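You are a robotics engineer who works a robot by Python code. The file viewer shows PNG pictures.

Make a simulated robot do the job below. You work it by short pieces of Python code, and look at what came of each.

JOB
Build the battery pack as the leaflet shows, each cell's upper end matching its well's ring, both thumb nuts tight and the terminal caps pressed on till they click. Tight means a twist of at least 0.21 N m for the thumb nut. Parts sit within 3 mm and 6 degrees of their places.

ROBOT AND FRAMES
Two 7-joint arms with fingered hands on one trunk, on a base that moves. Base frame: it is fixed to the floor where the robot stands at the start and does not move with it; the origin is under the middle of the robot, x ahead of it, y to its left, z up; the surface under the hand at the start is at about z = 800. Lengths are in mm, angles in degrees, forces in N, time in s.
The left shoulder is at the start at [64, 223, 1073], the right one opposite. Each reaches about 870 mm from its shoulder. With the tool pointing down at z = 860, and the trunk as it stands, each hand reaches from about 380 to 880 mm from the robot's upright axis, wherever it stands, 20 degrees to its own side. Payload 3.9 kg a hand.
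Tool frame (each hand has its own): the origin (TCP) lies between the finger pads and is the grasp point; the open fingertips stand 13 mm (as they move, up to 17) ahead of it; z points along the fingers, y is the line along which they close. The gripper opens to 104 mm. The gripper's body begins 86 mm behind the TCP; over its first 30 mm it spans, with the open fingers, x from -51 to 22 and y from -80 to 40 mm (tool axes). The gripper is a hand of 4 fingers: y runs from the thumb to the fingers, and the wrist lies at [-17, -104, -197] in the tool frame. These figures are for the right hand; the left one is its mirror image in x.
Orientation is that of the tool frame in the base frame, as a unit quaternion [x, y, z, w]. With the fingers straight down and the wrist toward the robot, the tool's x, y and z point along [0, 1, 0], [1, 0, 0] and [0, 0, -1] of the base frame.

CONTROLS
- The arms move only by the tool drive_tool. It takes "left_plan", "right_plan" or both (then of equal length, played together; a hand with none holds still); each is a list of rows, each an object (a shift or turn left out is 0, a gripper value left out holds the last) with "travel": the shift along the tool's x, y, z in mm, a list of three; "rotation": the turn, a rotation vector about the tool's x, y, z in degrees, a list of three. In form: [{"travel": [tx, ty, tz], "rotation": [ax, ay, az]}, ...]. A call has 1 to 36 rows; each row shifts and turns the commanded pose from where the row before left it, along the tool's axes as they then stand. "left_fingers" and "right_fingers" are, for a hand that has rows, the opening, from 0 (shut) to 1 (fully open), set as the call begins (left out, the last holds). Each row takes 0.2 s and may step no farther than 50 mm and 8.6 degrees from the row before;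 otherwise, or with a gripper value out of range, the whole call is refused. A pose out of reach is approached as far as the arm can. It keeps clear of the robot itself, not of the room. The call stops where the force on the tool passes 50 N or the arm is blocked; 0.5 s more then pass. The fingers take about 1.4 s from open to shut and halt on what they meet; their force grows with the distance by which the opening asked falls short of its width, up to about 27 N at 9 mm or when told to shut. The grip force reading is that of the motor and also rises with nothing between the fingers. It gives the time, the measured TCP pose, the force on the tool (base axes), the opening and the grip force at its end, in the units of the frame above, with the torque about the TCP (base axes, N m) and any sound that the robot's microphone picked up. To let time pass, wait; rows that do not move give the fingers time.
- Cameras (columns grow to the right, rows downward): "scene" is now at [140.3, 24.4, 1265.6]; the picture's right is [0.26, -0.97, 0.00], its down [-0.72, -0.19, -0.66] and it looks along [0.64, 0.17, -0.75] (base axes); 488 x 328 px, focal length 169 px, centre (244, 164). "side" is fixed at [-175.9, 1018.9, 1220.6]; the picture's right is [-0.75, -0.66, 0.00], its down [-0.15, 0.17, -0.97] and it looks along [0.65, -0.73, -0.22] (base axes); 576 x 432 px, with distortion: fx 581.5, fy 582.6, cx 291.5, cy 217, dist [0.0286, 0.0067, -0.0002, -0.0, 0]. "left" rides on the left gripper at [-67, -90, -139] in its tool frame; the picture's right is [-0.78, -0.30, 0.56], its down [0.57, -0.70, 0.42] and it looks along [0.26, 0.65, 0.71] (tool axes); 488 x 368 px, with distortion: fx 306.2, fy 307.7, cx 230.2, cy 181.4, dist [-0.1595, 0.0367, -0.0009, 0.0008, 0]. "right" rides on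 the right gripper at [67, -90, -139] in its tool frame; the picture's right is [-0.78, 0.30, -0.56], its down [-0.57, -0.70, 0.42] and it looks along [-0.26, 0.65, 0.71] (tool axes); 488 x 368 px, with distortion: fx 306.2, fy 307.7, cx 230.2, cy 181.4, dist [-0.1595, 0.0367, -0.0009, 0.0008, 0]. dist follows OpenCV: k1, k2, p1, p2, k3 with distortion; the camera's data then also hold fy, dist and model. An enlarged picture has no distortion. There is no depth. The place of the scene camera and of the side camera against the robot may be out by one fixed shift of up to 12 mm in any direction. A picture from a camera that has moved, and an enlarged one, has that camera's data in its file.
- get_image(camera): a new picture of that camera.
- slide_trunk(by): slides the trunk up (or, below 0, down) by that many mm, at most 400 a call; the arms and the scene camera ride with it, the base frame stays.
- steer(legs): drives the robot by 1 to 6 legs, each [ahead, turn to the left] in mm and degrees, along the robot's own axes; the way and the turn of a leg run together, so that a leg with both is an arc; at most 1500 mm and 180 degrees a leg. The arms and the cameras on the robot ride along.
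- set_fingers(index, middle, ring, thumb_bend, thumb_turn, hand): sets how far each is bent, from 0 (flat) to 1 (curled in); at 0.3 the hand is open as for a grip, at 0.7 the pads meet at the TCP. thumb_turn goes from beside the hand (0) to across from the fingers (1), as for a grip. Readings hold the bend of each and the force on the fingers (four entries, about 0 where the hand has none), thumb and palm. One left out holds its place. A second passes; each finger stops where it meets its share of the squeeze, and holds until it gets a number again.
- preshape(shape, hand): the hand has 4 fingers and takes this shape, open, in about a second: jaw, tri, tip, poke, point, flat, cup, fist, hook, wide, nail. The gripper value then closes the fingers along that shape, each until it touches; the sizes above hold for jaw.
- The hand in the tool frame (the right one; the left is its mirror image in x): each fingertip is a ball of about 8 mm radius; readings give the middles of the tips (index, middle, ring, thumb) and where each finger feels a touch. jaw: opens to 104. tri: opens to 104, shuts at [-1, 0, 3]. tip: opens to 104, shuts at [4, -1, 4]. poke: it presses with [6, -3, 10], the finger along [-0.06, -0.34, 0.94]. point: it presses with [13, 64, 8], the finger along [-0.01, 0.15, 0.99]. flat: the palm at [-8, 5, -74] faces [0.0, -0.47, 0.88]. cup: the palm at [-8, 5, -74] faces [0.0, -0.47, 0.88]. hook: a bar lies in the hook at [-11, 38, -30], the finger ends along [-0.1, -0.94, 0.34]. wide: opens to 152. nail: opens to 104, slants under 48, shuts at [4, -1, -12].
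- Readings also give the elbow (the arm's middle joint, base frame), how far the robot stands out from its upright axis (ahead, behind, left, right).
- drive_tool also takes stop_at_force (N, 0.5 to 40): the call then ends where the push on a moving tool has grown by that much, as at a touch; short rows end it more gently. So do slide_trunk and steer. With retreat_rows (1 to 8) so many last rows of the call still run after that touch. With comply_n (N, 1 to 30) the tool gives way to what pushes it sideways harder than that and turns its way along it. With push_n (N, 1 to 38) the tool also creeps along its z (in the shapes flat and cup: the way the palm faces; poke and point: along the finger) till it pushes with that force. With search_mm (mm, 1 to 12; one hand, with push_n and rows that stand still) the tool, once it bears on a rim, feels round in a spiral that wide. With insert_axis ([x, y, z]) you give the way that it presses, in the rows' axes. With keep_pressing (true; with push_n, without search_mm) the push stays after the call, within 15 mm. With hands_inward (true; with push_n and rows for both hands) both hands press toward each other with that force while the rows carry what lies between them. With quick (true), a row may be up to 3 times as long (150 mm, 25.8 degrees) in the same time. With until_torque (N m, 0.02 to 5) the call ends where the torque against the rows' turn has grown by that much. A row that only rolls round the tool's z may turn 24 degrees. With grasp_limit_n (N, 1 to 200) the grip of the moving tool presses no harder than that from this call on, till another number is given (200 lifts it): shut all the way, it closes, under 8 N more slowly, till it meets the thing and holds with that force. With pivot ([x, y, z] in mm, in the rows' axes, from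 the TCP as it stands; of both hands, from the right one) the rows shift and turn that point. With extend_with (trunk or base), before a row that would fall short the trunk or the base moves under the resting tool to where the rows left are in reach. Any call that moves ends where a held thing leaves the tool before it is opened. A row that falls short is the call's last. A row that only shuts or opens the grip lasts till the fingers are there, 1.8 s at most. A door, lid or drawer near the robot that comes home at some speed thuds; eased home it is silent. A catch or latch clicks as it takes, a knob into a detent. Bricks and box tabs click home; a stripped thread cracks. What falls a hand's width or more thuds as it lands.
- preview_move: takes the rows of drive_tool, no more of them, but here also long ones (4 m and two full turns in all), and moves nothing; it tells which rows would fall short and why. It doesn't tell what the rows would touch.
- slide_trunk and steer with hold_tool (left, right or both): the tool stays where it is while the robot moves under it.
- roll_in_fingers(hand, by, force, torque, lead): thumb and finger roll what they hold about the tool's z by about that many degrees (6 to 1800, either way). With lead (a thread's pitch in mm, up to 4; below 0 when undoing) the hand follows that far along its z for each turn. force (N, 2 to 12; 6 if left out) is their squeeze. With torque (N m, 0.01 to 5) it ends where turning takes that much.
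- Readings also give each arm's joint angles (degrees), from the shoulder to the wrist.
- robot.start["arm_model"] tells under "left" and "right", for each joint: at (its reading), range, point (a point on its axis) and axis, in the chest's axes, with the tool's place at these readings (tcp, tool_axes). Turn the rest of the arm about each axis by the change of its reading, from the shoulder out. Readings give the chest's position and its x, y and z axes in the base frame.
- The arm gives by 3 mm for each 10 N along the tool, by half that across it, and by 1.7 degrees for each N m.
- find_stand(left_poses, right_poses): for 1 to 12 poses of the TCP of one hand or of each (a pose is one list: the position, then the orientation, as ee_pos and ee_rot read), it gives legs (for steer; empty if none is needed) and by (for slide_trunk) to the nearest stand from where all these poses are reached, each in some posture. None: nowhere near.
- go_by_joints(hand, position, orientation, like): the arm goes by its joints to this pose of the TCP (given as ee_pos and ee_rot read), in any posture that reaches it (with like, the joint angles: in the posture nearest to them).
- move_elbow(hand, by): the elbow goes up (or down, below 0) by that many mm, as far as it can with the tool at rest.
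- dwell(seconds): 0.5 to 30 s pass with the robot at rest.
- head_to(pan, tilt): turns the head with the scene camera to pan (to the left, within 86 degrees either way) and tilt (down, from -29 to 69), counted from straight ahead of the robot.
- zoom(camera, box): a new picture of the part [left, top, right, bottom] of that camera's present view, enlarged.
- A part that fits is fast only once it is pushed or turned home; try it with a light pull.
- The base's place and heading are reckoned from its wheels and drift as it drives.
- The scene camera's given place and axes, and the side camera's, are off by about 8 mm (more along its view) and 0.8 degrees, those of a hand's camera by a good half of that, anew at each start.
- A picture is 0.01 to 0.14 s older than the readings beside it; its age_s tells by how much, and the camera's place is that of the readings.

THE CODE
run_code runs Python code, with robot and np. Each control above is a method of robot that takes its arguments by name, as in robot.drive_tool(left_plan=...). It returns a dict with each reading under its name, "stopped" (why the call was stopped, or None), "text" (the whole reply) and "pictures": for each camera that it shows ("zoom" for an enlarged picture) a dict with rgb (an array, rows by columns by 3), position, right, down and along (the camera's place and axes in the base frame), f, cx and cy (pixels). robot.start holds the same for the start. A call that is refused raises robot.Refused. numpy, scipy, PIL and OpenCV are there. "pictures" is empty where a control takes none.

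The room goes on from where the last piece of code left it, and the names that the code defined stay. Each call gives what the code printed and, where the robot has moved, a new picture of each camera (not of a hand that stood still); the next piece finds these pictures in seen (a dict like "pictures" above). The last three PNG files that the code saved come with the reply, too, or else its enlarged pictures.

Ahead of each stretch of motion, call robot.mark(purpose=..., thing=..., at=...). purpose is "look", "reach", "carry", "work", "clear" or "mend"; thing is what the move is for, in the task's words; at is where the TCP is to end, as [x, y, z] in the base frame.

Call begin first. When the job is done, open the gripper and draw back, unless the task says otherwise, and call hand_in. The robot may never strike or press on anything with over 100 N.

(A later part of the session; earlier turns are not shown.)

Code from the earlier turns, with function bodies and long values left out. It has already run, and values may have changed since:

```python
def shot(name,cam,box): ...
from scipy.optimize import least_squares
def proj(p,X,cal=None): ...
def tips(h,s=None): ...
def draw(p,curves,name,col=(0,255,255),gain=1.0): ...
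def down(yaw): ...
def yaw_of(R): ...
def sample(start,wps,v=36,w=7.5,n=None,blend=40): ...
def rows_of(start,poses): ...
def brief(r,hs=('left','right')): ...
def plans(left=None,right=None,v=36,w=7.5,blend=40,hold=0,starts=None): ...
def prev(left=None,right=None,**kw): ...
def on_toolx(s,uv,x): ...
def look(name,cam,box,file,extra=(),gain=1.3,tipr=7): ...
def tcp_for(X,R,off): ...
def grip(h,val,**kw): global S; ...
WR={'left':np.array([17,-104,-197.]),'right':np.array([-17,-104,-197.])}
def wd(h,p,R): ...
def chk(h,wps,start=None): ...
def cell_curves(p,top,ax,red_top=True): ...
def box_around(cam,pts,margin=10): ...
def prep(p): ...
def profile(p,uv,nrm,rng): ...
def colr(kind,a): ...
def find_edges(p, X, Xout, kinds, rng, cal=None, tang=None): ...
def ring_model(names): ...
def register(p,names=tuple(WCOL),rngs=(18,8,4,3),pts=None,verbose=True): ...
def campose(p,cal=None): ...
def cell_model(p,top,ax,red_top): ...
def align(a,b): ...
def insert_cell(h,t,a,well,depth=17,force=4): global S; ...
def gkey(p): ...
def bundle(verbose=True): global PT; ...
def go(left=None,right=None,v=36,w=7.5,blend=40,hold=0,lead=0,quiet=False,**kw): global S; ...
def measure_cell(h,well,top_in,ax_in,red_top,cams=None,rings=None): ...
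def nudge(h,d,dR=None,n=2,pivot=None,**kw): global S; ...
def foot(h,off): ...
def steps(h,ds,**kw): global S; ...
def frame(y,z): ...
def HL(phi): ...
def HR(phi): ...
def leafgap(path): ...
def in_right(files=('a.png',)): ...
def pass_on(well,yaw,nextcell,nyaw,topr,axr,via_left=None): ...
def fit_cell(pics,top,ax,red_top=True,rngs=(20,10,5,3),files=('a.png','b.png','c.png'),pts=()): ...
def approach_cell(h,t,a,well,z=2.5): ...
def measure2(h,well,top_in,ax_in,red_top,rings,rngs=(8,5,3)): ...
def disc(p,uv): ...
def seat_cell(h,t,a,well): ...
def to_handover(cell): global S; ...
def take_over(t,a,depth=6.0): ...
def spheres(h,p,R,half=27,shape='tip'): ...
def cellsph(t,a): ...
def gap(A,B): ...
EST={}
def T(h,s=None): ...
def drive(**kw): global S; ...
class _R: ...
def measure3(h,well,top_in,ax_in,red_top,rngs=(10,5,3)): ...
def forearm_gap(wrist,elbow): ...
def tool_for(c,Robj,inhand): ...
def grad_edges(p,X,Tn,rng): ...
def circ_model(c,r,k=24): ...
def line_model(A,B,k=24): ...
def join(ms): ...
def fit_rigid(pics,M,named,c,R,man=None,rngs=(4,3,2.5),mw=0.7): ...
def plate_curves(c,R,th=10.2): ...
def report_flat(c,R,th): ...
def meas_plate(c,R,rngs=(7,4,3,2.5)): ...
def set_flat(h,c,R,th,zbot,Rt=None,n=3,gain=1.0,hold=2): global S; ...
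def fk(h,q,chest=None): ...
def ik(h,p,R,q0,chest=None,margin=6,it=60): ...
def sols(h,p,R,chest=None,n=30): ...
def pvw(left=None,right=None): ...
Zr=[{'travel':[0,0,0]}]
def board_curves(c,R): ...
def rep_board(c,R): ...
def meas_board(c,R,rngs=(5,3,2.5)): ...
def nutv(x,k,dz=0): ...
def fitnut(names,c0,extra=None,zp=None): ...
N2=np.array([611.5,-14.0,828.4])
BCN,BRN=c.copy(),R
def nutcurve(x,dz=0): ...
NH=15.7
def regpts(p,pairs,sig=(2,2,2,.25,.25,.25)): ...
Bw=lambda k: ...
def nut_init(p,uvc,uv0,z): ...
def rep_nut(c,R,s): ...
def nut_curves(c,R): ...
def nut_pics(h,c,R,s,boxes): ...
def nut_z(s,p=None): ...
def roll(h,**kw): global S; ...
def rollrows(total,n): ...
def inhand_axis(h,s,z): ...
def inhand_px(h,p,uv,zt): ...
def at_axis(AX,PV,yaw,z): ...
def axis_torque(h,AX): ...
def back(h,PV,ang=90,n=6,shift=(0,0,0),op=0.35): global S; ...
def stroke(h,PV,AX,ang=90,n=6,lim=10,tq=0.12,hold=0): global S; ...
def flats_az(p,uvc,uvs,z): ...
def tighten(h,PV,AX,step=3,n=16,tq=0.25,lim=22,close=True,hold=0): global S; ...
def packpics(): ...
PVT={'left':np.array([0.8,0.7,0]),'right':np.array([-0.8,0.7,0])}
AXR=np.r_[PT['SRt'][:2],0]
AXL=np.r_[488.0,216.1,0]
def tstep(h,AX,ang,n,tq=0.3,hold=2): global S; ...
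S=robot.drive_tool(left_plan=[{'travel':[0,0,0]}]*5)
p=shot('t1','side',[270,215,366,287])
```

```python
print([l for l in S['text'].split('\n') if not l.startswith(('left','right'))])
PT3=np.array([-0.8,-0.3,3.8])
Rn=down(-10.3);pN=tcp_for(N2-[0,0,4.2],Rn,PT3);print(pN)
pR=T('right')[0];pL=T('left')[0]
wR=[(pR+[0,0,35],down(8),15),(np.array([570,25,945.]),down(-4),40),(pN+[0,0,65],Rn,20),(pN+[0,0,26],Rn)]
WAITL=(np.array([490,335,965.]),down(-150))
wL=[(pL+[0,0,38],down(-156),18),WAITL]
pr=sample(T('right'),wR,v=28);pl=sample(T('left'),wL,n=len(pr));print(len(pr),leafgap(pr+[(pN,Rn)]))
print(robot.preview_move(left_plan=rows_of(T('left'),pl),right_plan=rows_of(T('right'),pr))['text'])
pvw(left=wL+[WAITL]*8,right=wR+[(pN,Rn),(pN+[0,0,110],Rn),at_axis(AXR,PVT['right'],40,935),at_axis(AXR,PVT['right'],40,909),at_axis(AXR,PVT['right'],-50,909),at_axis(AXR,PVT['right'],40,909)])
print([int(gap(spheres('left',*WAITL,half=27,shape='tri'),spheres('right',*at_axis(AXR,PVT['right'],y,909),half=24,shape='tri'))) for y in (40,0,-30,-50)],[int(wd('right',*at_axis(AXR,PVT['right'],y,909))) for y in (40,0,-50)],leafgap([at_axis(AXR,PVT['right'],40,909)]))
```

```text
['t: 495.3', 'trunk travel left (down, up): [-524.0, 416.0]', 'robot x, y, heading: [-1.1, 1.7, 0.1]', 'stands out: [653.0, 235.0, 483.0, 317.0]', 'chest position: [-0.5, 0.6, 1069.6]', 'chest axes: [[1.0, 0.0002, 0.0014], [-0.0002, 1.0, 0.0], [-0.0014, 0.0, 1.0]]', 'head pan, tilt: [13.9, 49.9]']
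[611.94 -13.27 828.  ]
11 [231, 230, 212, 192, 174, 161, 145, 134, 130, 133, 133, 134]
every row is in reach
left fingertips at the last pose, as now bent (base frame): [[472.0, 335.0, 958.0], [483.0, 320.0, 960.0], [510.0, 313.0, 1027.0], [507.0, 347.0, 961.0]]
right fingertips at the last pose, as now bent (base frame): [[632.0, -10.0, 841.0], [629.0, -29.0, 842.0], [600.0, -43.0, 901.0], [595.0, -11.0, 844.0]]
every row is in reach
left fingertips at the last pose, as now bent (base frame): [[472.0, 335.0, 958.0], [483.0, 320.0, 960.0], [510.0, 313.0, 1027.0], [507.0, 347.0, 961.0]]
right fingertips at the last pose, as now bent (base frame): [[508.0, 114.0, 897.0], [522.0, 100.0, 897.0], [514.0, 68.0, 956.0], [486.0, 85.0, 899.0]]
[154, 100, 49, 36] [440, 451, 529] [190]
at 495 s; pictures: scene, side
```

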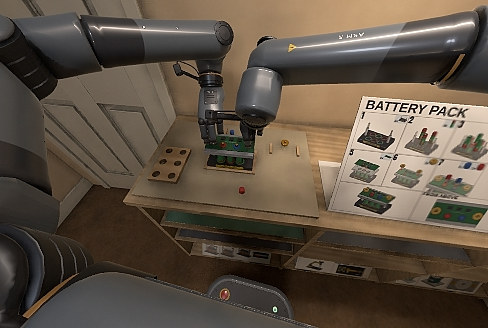

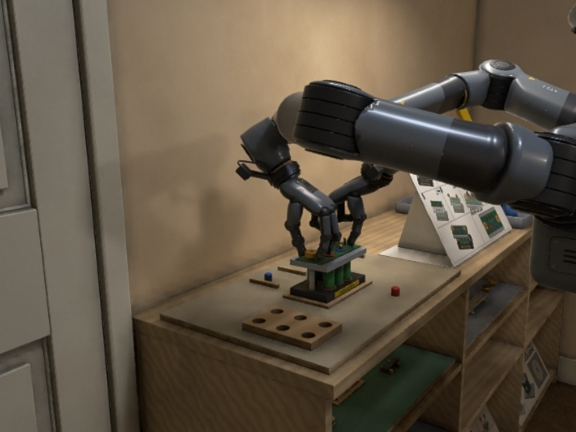

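```python
robot.mark(purpose='clear',thing='left thumb nut',at=[490.,335.,965.])
grip('left',0.36)
assert max(S['left_finger forces'])<1
robot.mark(purpose='reach',thing='right thumb nut',at=[float(x) for x in pN])
pL=T('left')[0];wL=[(pL+[0,0,38],down(-158),18),WAITL]
pr=sample(T('right'),wR,v=28);pl=sample(T('left'),wL,n=len(pr))
S=robot.drive_tool(left_plan=rows_of(T('left'),pl)+Zr*2,right_plan=rows_of(T('right'),pr)+Zr*2,right_fingers=0.37);EST.clear();brief(S)
print(T('right')[0]-wR[-1][0],S['right_elbow'],forearm_gap(T('right')[0]+T('right')[1].apply(WR['right']),S['right_elbow']))
t=tips('right');print(S['right_fingertips'],t-N2)
x2=np.r_[N2,13.8,-55.3,9.7]
p=look('n2h','right',[130,170,330,320],'a.png',extra=[nutcurve(x2)],gain=1.3)
p=look('n2s','scene',[245,115,326,170],'b.png',extra=[nutcurve(x2)],gain=1.3)
p=shot('t2','side',[270,215,366,287]);draw(p,[],'c.png',gain=1.6)
```

```text
t 496.6 stopped None
left [489.2 216.1 906.7] yaw -162.3 z [-0.004, 0.001, -1.0] F [0.9, -0.6, -0.6] M [-0.03, -0.03, -0.02] w 38.0 g 0.1
   tips [-9.5, 27.4, 3.7] [-1.1, -28.5, 2.6] ff [0.0, 0.0, 0.0, 0.0, 0.0, 0.0] q [94.1, 67.5, -87.4, 94.0, 138.2, -101.4, -116.9]
  >> right_touch: [[12.6, 19.1, 12.1], [-12.7, 18.6, 12.5], -, [4.5, -20.0, 12.1]]
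  >> left joints allow a turn about the tool's z of: [50.0, -160.0]
t 499.9 stopped None
left [491.2 335.1 967.5] yaw -150.1 z [0.003, -0.002, -1.0] F [-0.5, -0.6, -0.4] M [0.03, 0.05, -0.04] w 38.0 g 0.1
   tips [-9.5, 27.4, 3.7] [0.4, -27.2, 3.0] ff [0.0, 0.0, 0.0, 0.1, 0.0, 0.0] q [95.6, 80.7, -86.9, 87.3, 139.8, -110.7, -118.6]
right [611.2 -16.9 846.3] yaw -10.0 z [-0.002, -0.004, -1.0] F [-0.3, 0.2, 0.9] M [-0.02, 0.01, -0.01] w 38.0 g 0.1
   tips [9.1, 27.2, 4.3] [-0.1, -27.5, 2.5] ff [0.0, 0.0, 0.1, 0.0, 0.0, 0.0] q [99.8, 43.2, -95.7, 87.1, -110.6, 65.2, -97.1]
  >> left joints allow a turn about the tool's z of: [60.0, -270.0]
  >> right joints allow a turn about the tool's z of: [100.0, -50.0]
[-0.74 -3.63 -7.7 ] [358.7, -304.1, 1162.6] 75
[[9.1, 27.2, 4.3], [-11.4, 26.9, 3.8], [-30.3, -6.7, -54.4], [-0.1, -27.5, 2.5]] [[ 28.06   1.33  13.53]
 [ 24.21 -18.8   14.12]
 [-12.05 -31.36  72.44]
 [-27.41   1.76  15.43]]
n2h {'Bfr': (272, 135), 'BhR': (126, 288), 'Bnr': (160, 555), 'N2': (442, 349)}
n2s {'Bfr': (387, 272), 'BhR': (337, 328), 'Bnr': (373, 401), 'Hfr': (117, 414), 'Hnr': (90, 637), 'N2': (483, 324), 'P1': (400, 599), 'P2': (513, 627), 'P3': (627, 654), 'Pfl': (267, 505), 'Pfr': (794, 631), 'PhL': (283, 625), 'SRs': (61, 400), 'SRt': (65, 321), 'Tb': (86, 240), 'Tr': (218, 258)}
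at 500 s; pictures: scene, right, left, side, a.png, b.png, c.png
```

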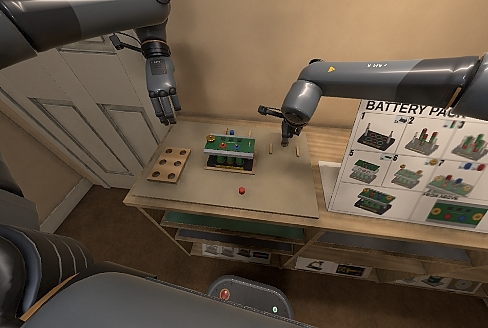

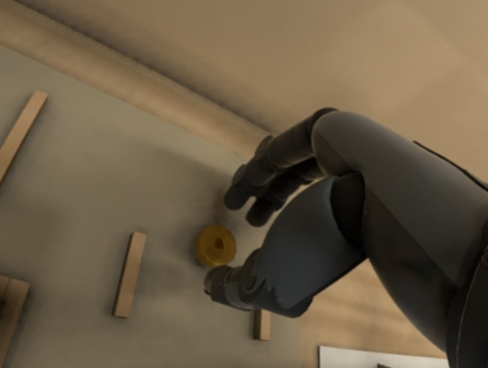

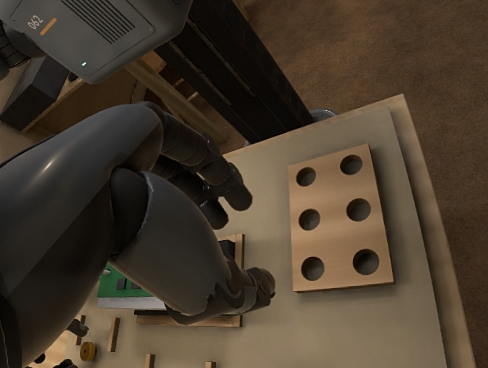

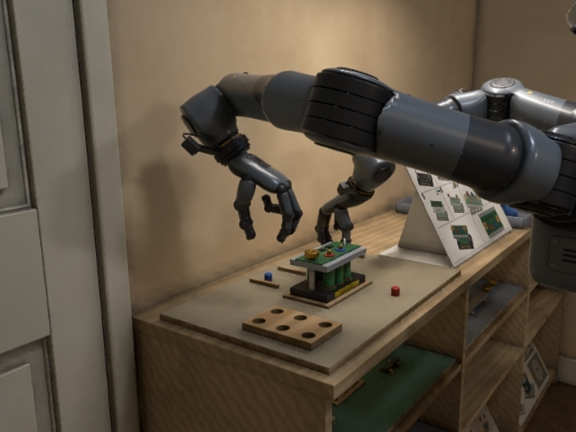

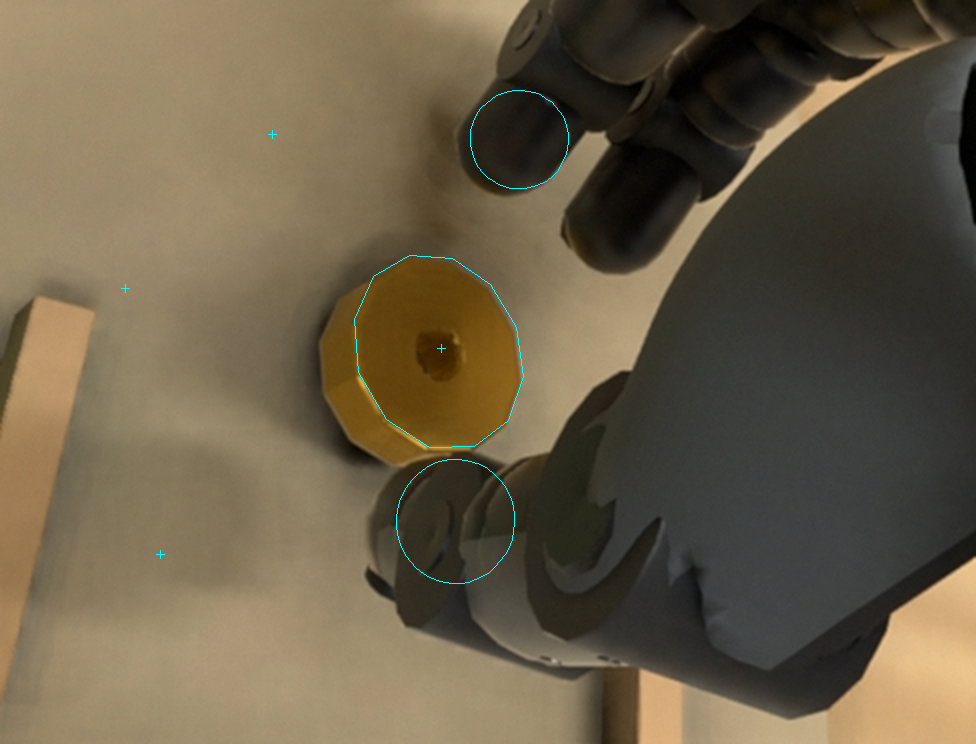

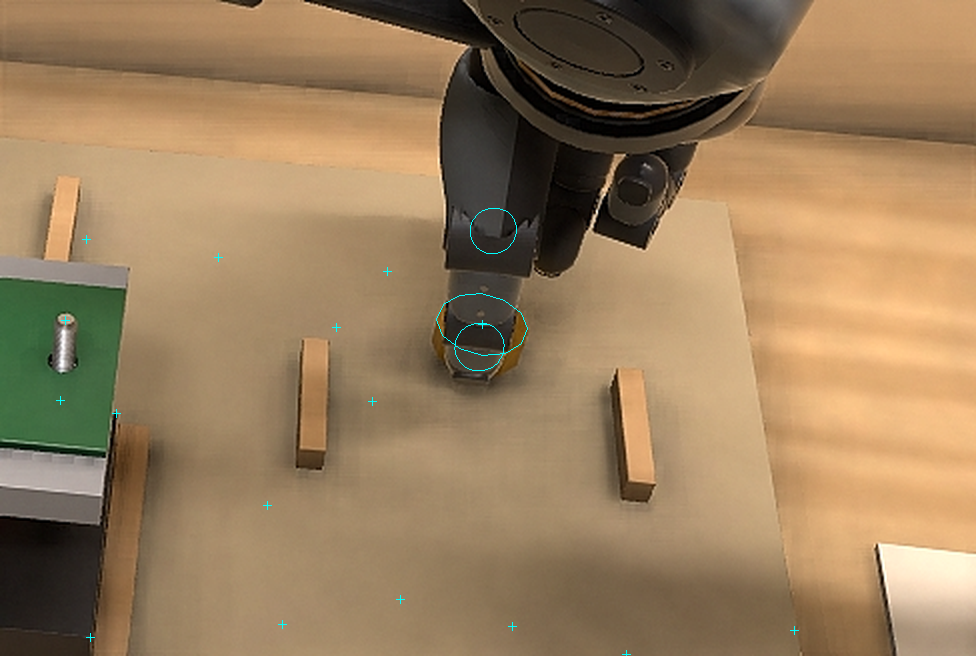

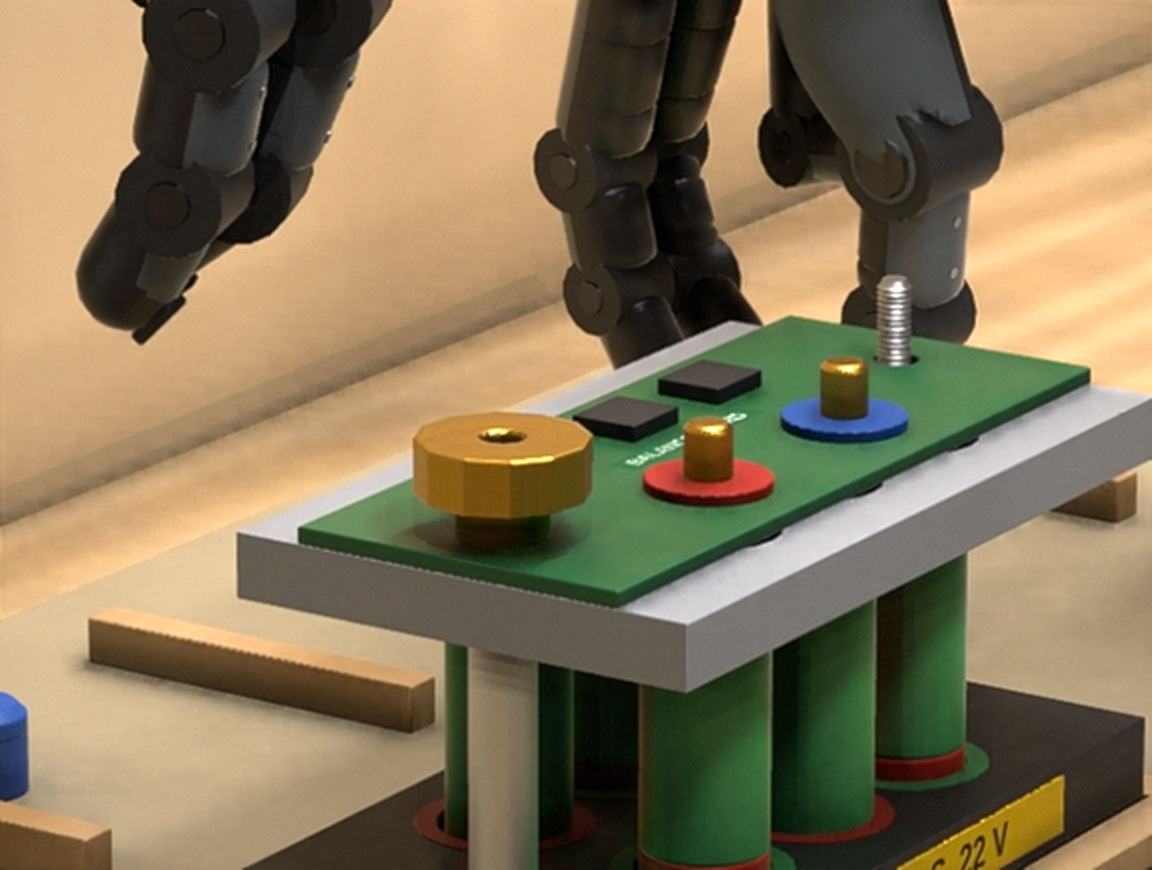

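```python
pN=np.array([611.5,-13.3,828.4])
go(right=[(pN+[0,0,12],Rn,4),(pN,Rn)],v=7,hold=1)
print(S['right_elbow'],forearm_gap(T('right')[0]+T('right')[1].apply(WR['right']),S['right_elbow']))
S=robot.drive_tool(right_plan=Zr*2,right_fingers=0.0,grasp_limit_n=10);brief(S,['right'])
print(S['right_fingertips'],tips('right')-N2)
p=look('n2g','right',[170,180,300,278],'a.png',extra=[nutcurve(x2)],gain=1.4)
```

```text
t 501.2 stopped None
right [611.5 -10.3 829.6] yaw -10.0 z [-0.005, -0.004, -1.0] F [-0.9, -0.1, 0.1] M [-0.03, 0.04, 0.02] w 38.0 g 0.0
   tips [9.1, 27.2, 4.3] [-0.1, -27.5, 2.5] ff [0.0, 0.0, 0.0, 0.1, 0.1, 0.1] q [98.5, 41.3, -96.4, 85.8, -112.0, 64.4, -95.9]
  >> right joints allow a turn about the tool's z of: [100.0, -50.0]
   err right [0.  3.  1.2] [-0.22  0.26  0.32]
[362.6, -292.7, 1156.1] 73
t 502.7 stopped None
right [611.4 -10.3 830.1] yaw -10.0 z [-0.005, -0.004, -1.0] F [-0.3, 0.4, 0.2] M [0.02, 0.01, 0.04] w 22.6 g 5.7
   tips [7.2, 16.5, 2.7] [0.4, -19.6, 3.2] ff [1.2, 1.6, 0.1, 0.0, 3.2, 0.0] q [98.6, 41.3, -96.3, 85.9, -112.0, 64.4, -95.9]
  >> right_touch: [[4.3, 10.2, 3.4], [-8.7, 14.4, 3.9], -, [-0.5, -12.5, 3.1]]
  >> right joints allow a turn about the tool's z of: [100.0, -50.0]
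[[7.2, 16.5, 2.7], [-10.8, 19.1, 3.8], [-29.9, -7.0, -55.8], [0.4, -19.6, 3.2]] [[ 17.39   7.92  -1.1 ]
 [ 16.82 -10.26  -2.12]
 [-11.92 -24.32  57.66]
 [-19.35   7.48  -1.43]]
n2g {'Bfr': (227, 74), 'N2': (513, 431)}
at 503 s; pictures: scene, right, side, a.png
```

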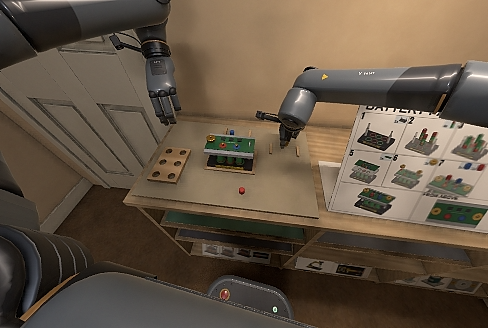

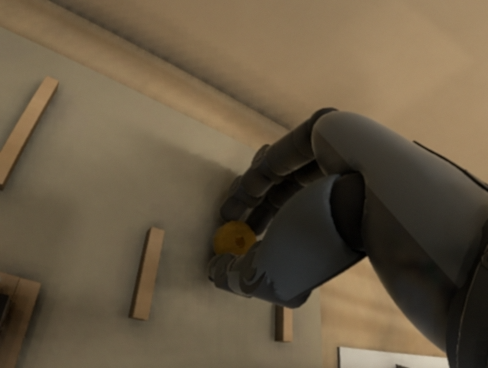

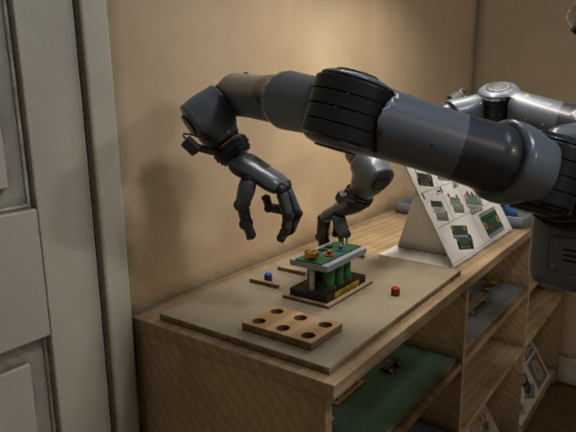

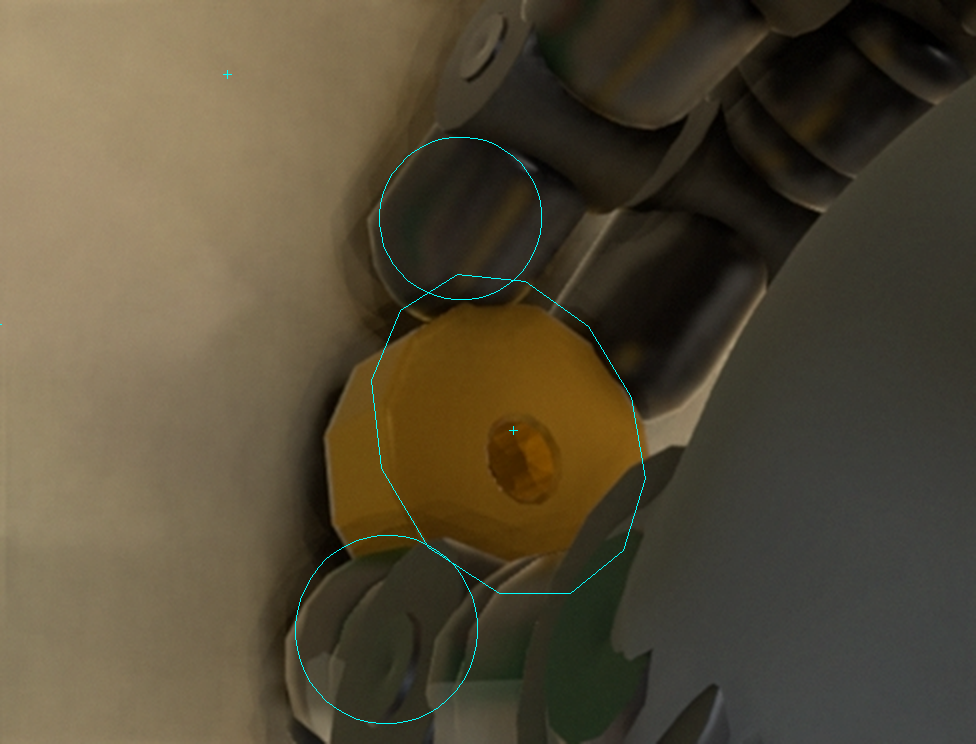

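```python
S=robot.drive_tool(right_plan=Zr+[{'travel':[-1.3,0,1.0]},{'travel':[-1.0,0,0.9]}],right_fingers=0.30);brief(S,['right'])
S=robot.drive_tool(right_plan=Zr*3+[{'rotation':[0,0,0.01]}]*2,right_fingers=0.0,grasp_limit_n=10);brief(S,['right'])
print(S['right_fingertips'],tips('right')-N2)
def circum(h):
    t=np.array(S[h+'_fingertips'])[[0,1,3],:2];rr=np.array([0,0,1.0]);s=least_squares(lambda x:np.linalg.norm(t-x[:2],axis=1)-x[2]-rr,[0,0,20]);return s.x
print(circum('right'))
p=look('n2g','right',[170,180,300,278],'a.png',extra=[nutcurve(x2)],gain=1.4)
```

```text
t 504.4 stopped None
right [612.4 -12.3 826.5] yaw -10.1 z [-0.005, -0.004, -1.0] F [-0.1, -0.2, 0.7] M [-0.03, -0.01, 0.0] w 30.5 g 0.1
   tips [8.5, 22.6, 3.6] [-0.4, -24.0, 3.1] ff [0.1, 0.0, 0.0, 0.0, 0.1, 0.0] q [98.3, 41.4, -96.5, 85.8, -112.2, 64.1, -95.9]
  >> right joints allow a turn about the tool's z of: [100.0, -50.0]
t 506.4 stopped None
right [611.9 -12.6 826.4] yaw -10.0 z [-0.005, -0.004, -1.0] F [0.1, -0.3, -1.1] M [0.02, 0.02, 0.02] w 21.8 g 7.0
   tips [8.6, 18.0, 2.6] [0.0, -19.7, 3.2] ff [2.7, 3.8, 0.1, 0.0, 6.2, 0.0] q [98.3, 41.5, -96.5, 86.0, -112.3, 64.1, -95.7]
  >> right_touch: [[5.8, 13.1, 2.4], [-7.6, 13.1, 3.6], -, [0.2, -12.0, 2.5]]
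  >> right joints allow a turn about the tool's z of: [100.0, -50.0]
[[8.6, 18.0, 2.6], [-10.7, 18.1, 3.8], [-30.0, -4.6, -64.3], [0.0, -19.7, 3.2]] [[ 19.61   6.74  -4.71]
 [ 16.35 -12.29  -5.82]
 [ -9.03 -27.1   62.45]
 [-19.02   4.8   -5.12]]
[-1.14  0.93 19.66]
n2g {'Bfr': (230, 74), 'N2': (521, 436)}
at 506 s; pictures: scene, side, a.png
```

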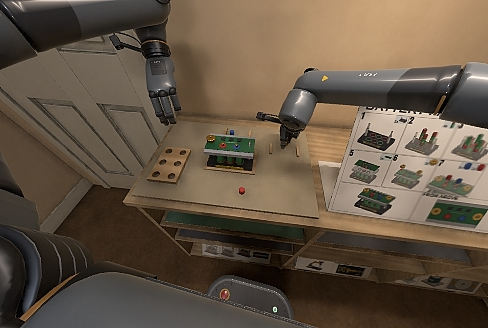

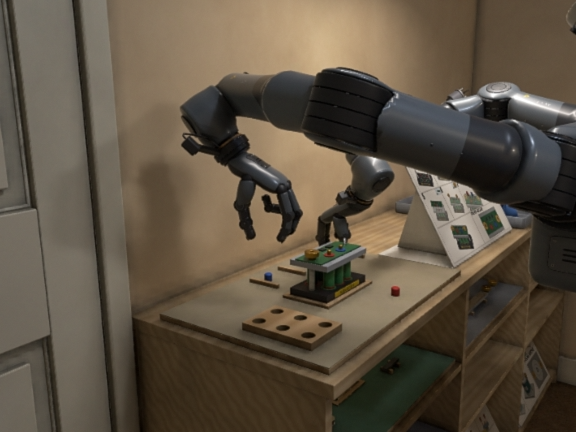

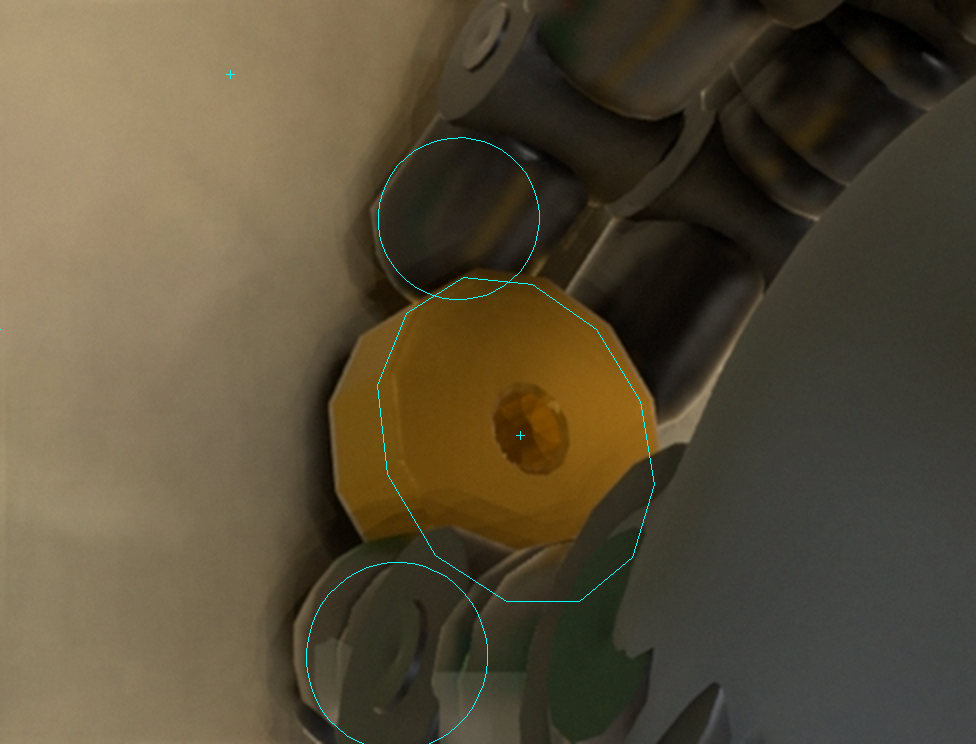

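```python
inN=np.array([-1.1,0.8,-1.3]);PVT['right']=np.array([-1.0,0.8,0])
p0,R0=T('right');Rs=down(40);pS=tcp_for(PT['SRt']+[0,0,NH+8],Rs,inN)
w=[(p0+[0,0,70],R0,25),(np.array([570,45,948.]),down(10),35),(pS+[0,0,22],Rs,12),(pS,Rs)]
print(leafgap(sample(T('right'),w,v=28)));prev(right=w,v=28)
robot.mark(purpose='carry',thing='right thumb nut',at=[float(x) for x in pS-[0,0,18]])
go(right=w,v=28,hold=2)
print(S['right_fingertips'],circum('right'),S['right_elbow'])
p0,R0=T('right');c=p0+R0.apply(inN)
BXR=(('side',[295,205,391,277]),('scene',[205,115,286,177]),('right',[140,170,310,298]))
pics=[]
for (cam,b),f in zip(BXR,('a.png','b.png','c.png')):
    p=shot('h_'+cam,cam,b)
    if cam!='right': register(p)
    pics.append(p);draw(p,[c,PT['SRt']]+board_curves(BCN,BRN),f,gain=1.5)
```

```text
[135, 134, 132, 133, 141, 153, 165, 172, 179, 187, 193, 195, 194]
every row is in reach
right fingertips at the last pose, as now bent (base frame): [[508.0, 114.0, 925.0], [520.0, 100.0, 924.0], [515.0, 70.0, 992.0], [485.0, 84.0, 925.0]]
t 509.5 stopped None
right [500.4  96.3 927.8] yaw 39.8 z [-0.003, 0.004, -1.0] F [-0.7, -0.4, 0.2] M [-0.04, -0.03, -0.05] w 21.8 g 7.3
   tips [8.6, 18.0, 2.6] [0.0, -19.7, 3.2] ff [2.7, 3.7, 0.1, 0.1, 6.1, 0.0] q [101.1, 46.8, -84.1, 99.5, -96.1, 52.8, -139.1]
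  >> right_touch: [[6.5, 13.5, 2.7], [-7.7, 13.2, 3.8], -, [0.0, -11.9, 3.3]]
  >> right joints allow a turn about the tool's z of: [150.0, -20.0]
   err right [ 0.94 -1.05 -0.28] [ 0.2   0.16 -0.16]
[[8.6, 18.0, 2.6], [-10.7, 18.1, 3.8], [-30.0, -4.6, -64.3], [0.0, -19.7, 3.2]] [-1.14  0.93 19.66] [352.6, -313.1, 1181.4]
numpy/_core/fromnumeric.py:3860: RuntimeWarning: Mean of empty slice.
  return _methods._mean(a, axis=axis, dtype=dtype,
numpy/_core/_methods.py:144: RuntimeWarning: invalid value encountered in scalar divide
  ret = ret.dtype.type(ret / rcount)
 reg side [0. 0. 0. 0. 0. 0.] n 0 inl 0 med nan bias out/in nan nan
 reg scene [-0.16  0.04  0.27 -0.   -0.    0.02] n 118 inl 104 med 0.36 bias out/in -0.27 0.18
at 510 s; pictures: scene, right, side, a.png, b.png, c.png
```

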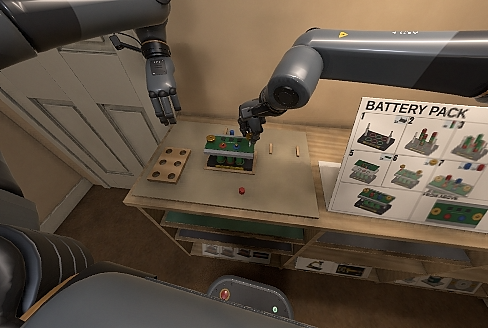

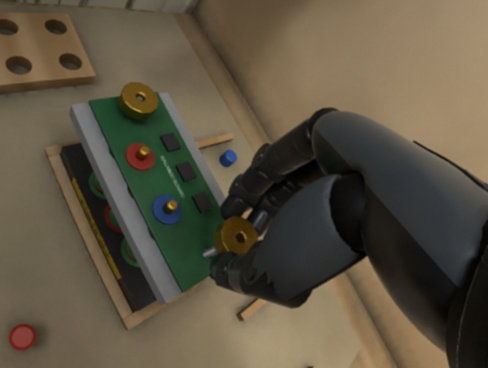

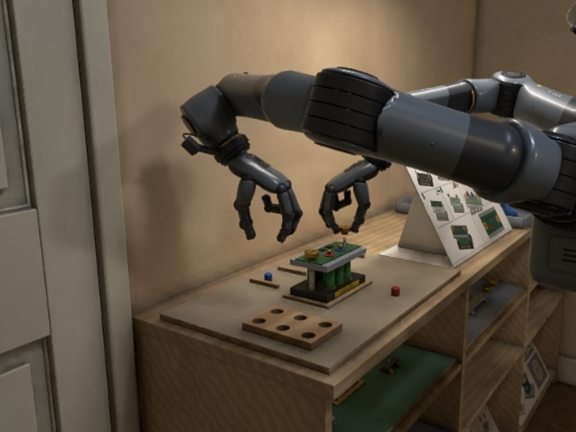

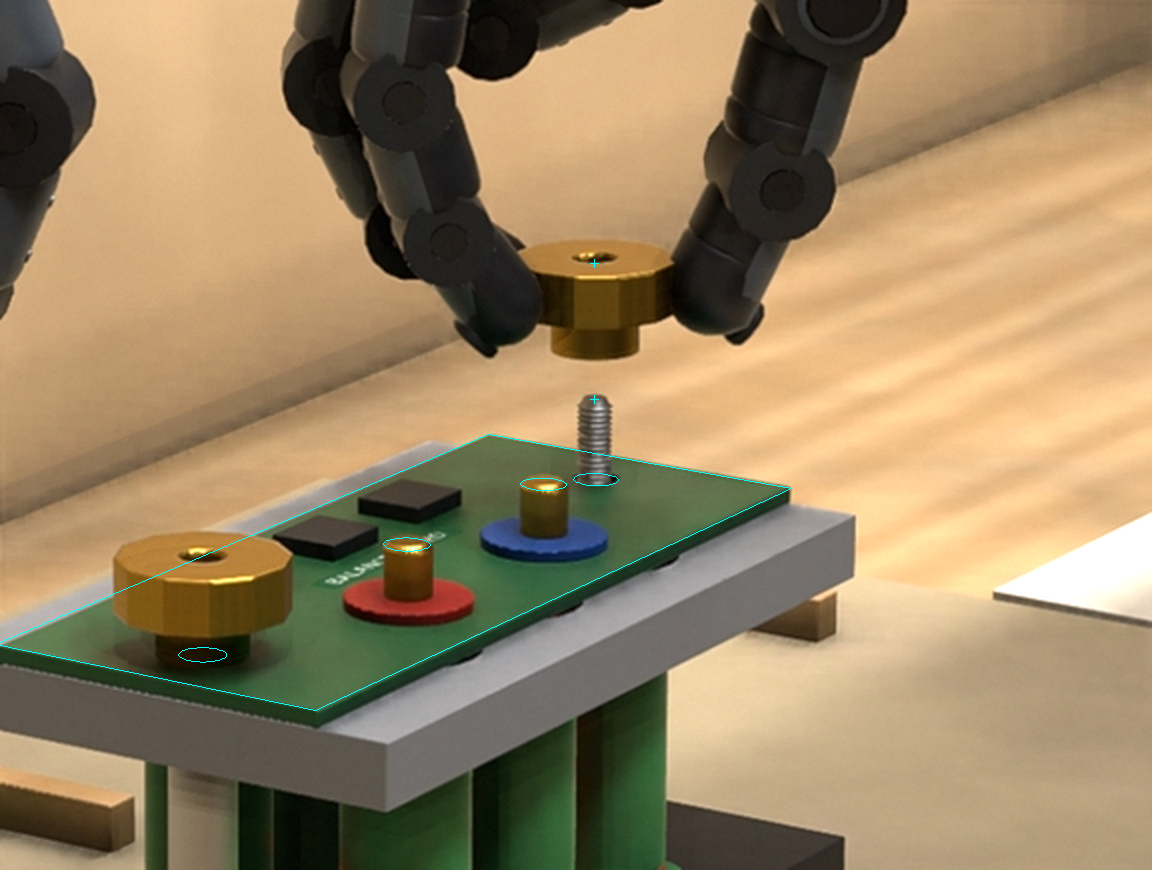

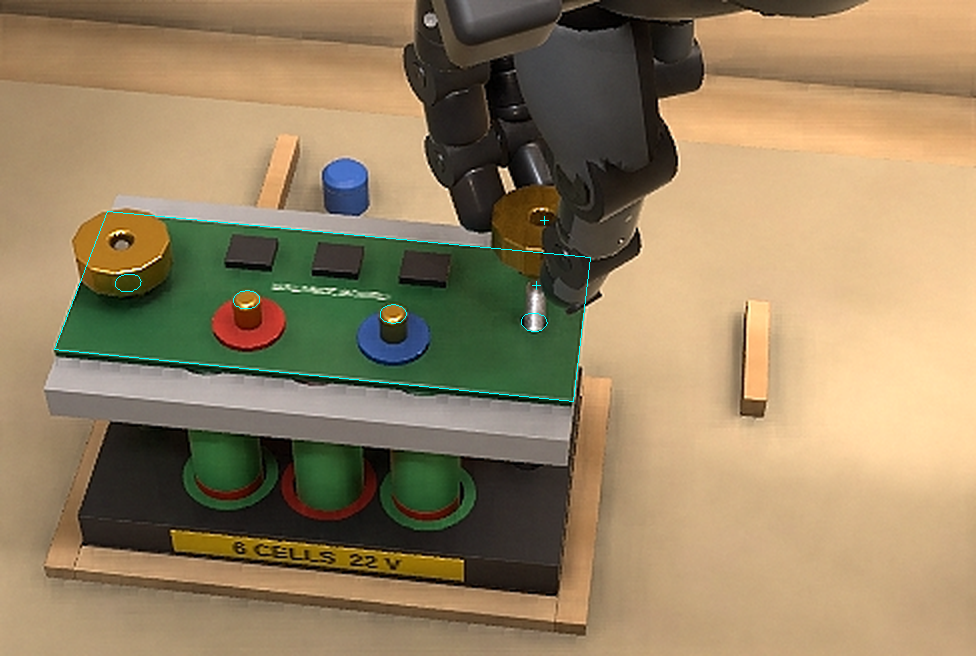

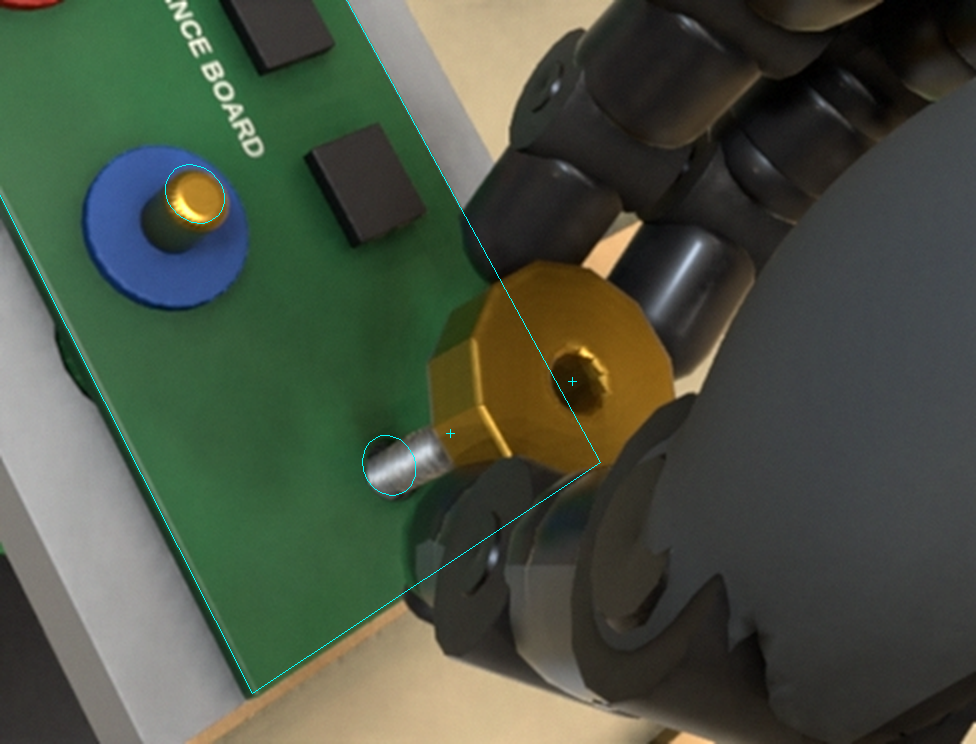

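```python
def tri2(pairs,x0):
    s=least_squares(lambda X:np.concatenate([proj(p,X)-uv for p,uv in pairs]),x0);return s.x,s.fun.round(1)
regpts(pics[2],[(Bw('fl'),(252,692)),(Bw('Tb'),(199,197)),(np.r_[PT['SRt'][:2],893.],(394,467))])
print(c)
for prs in ([(pics[0],(595,257)),(pics[1],(542,217))],[(pics[0],(595,257)),(pics[2],(579,378))],[(pics[0],(595,257)),(pics[1],(542,217)),(pics[2],(579,378))]):
    X,e=tri2(prs,c);print(X-PT['SRt']-[0,0,NH],e)
```

```text
regpts [ 0.07 -0.49 -2.21  0.12  0.02 -0.24] res [-0.6  1.6 -1.9  1.4  2.7 -3.3]
[501.72  95.96 929.1 ]
[ 0.59 -0.5   8.98] [-0.2 -0.3  0.   0.6]
[ 1.28 -0.82  9.1 ] [-2.4 -2.  -1.5  1.4]
[ 1.22 -0.76  9.1 ] [-2.3 -1.9  1.5 -1.1 -2.1  1.1]
at 510 s; pictures: none, as the robot has not moved
```

```python
steps('right',[[-0.3,0.2,-2],[-0.2,0.2,-3],[0,0,-2.5]]+[[0,0,-1.3]]*11,stop_at_force=2.5)
p1,R1=T('right');c=np.r_[PT['SRt'][:2],911.7];R=down(0)
pics=nut_pics('right',c,R,'SRt',BXR)
```

```text
t 512.5 stopped stopped in row 12 (right hand): the force on the tool changed by as much as was asked; the commanded pose now lies on the row's line, as far along as the tool got
right [499.3  98.3 911.9] yaw 39.7 z [-0.003, 0.004, -1.0] F [0.0, -0.4, -1.7] M [0.01, -0.01, -0.03] w 21.8 g 6.9
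   tips [8.5, 18.4, 4.2] [0.0, -19.7, 3.2] ff [2.7, 4.0, 0.0, 0.0, 6.2, 0.0] q [101.1, 46.1, -86.4, 99.8, -97.7, 50.6, -137.4]
  >> right_touch: [[6.2, 13.1, 4.0], [-7.7, 12.5, 3.9], -, [0.3, -12.2, 3.1]]
  >> right joints allow a turn about the tool's z of: [360.0, -20.0]
  >> stopped in row 12 (right hand): the force on the tool changed by as much as was asked; the commanded pose now lies on the row's line, as far along as the tool got
at 512 s; pictures: scene, right, side, a.png, b.png, c.png
```

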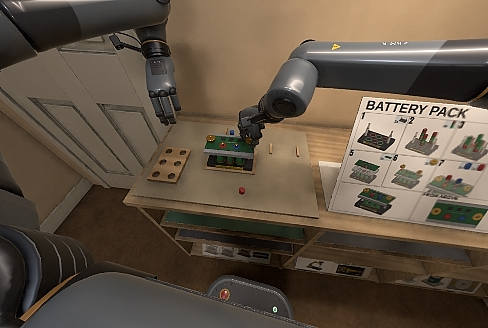

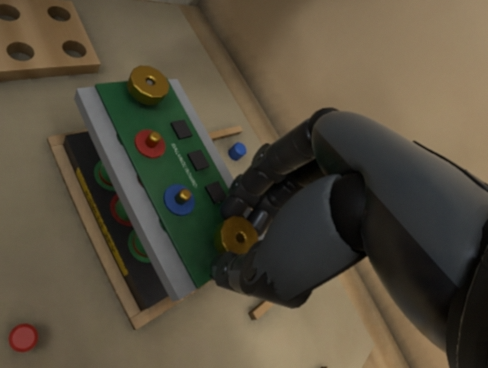

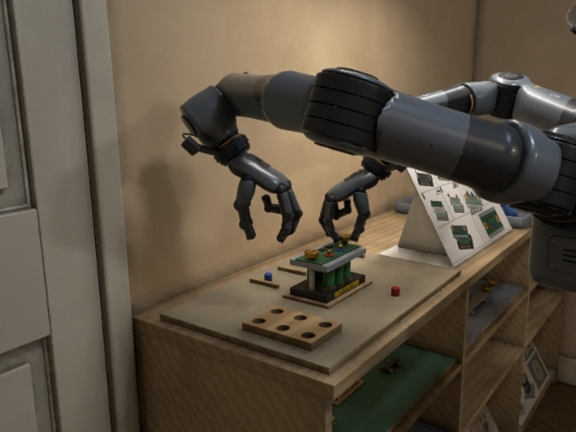

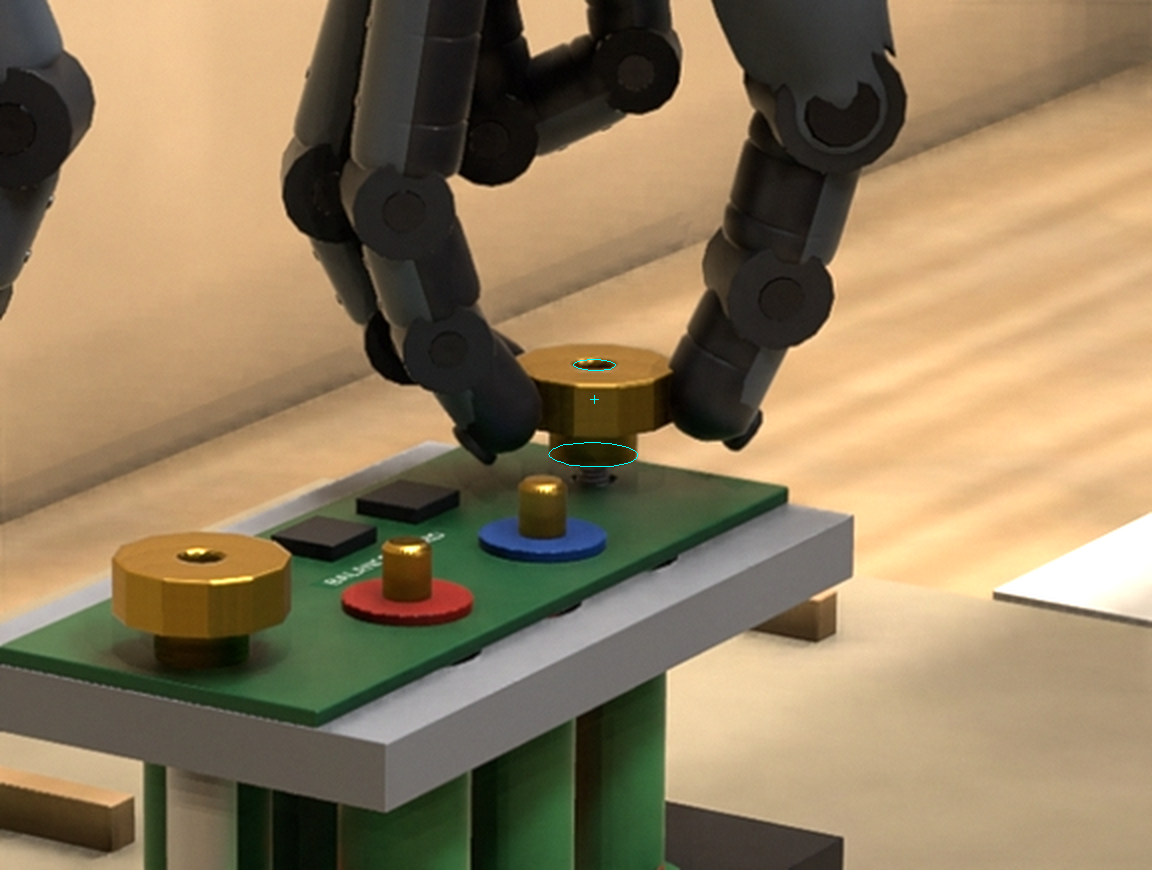

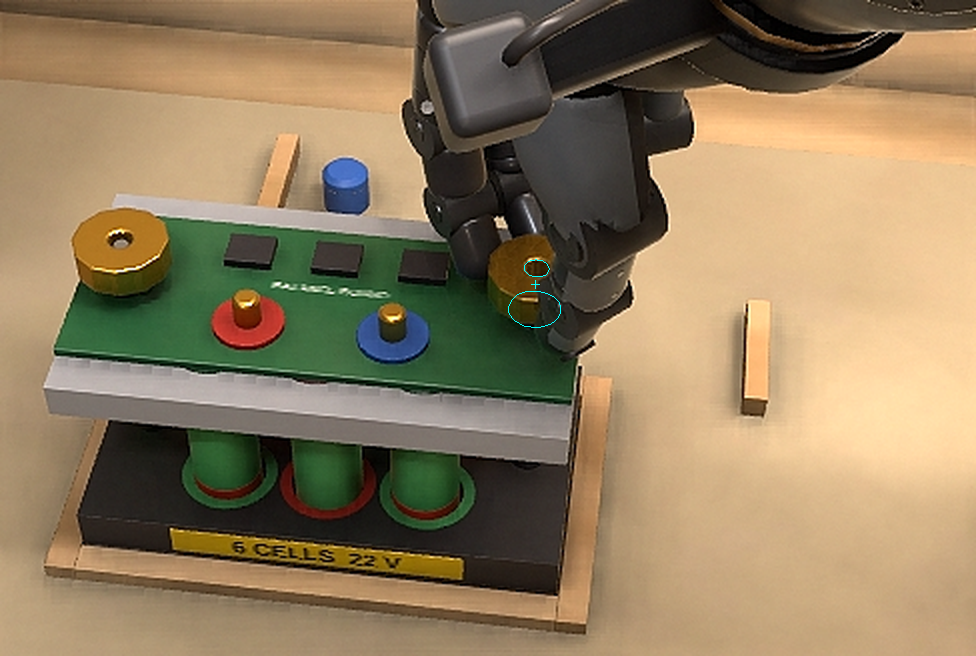

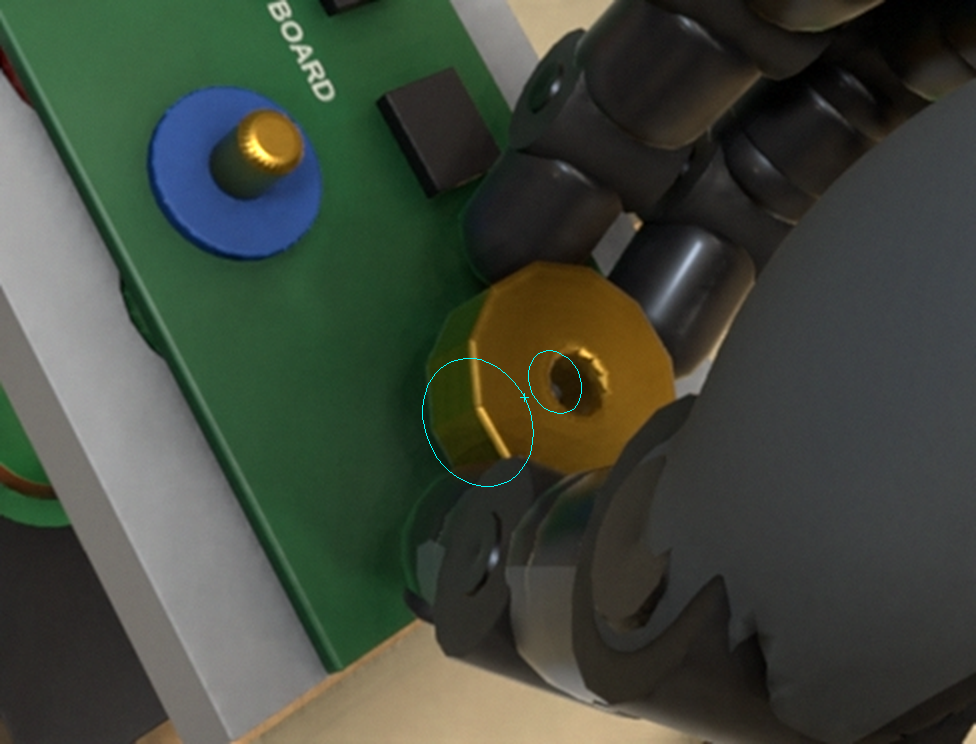

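```python
robot.mark(purpose='work',thing='right thumb nut',at=[500.,97.,908.5])
PVR=PVT['right']
y0=yaw_of(T('right')[1])
S=robot.drive_tool(right_plan=rollrows(90,7),pivot=[float(x) for x in PVR],until_torque=0.12);brief(S,['right']);print(S['right_elbow'],S['right_fingertips'])
totR=(y0-yaw_of(T('right')[1])+180)%360-180;print(totR)
pics=nut_pics('right',np.r_[PT['SRt'][:2],911.45],R,'SRt',BXR)
```

```text
t 514.3 stopped None
right [502.4  97.5 909.7] yaw -50.6 z [0.004, 0.001, -1.0] F [1.2, 3.0, 0.6] M [-0.03, 0.03, 0.02] w 20.7 g 9.6
   tips [8.0, 17.3, 2.4] [0.0, -19.7, 3.2] ff [4.9, 3.9, 0.0, 0.0, 9.3, 0.0] q [111.6, 18.0, -90.6, 74.7, -94.7, 100.4, -54.6]
  >> right_touch: [[6.1, 11.8, 3.0], [-8.4, 11.9, 3.4], -, [-0.6, -13.1, 3.4]]
  >> right joints allow a turn about the tool's z of: [70.0, -110.0]
[356.7, -158.3, 1189.3] [[8.0, 17.3, 2.4], [-11.2, 16.4, 3.8], [-30.0, -4.6, -64.3], [0.0, -19.7, 3.2]]
90.32010080360425
at 514 s; pictures: scene, right, side, a.png, b.png, c.png
```

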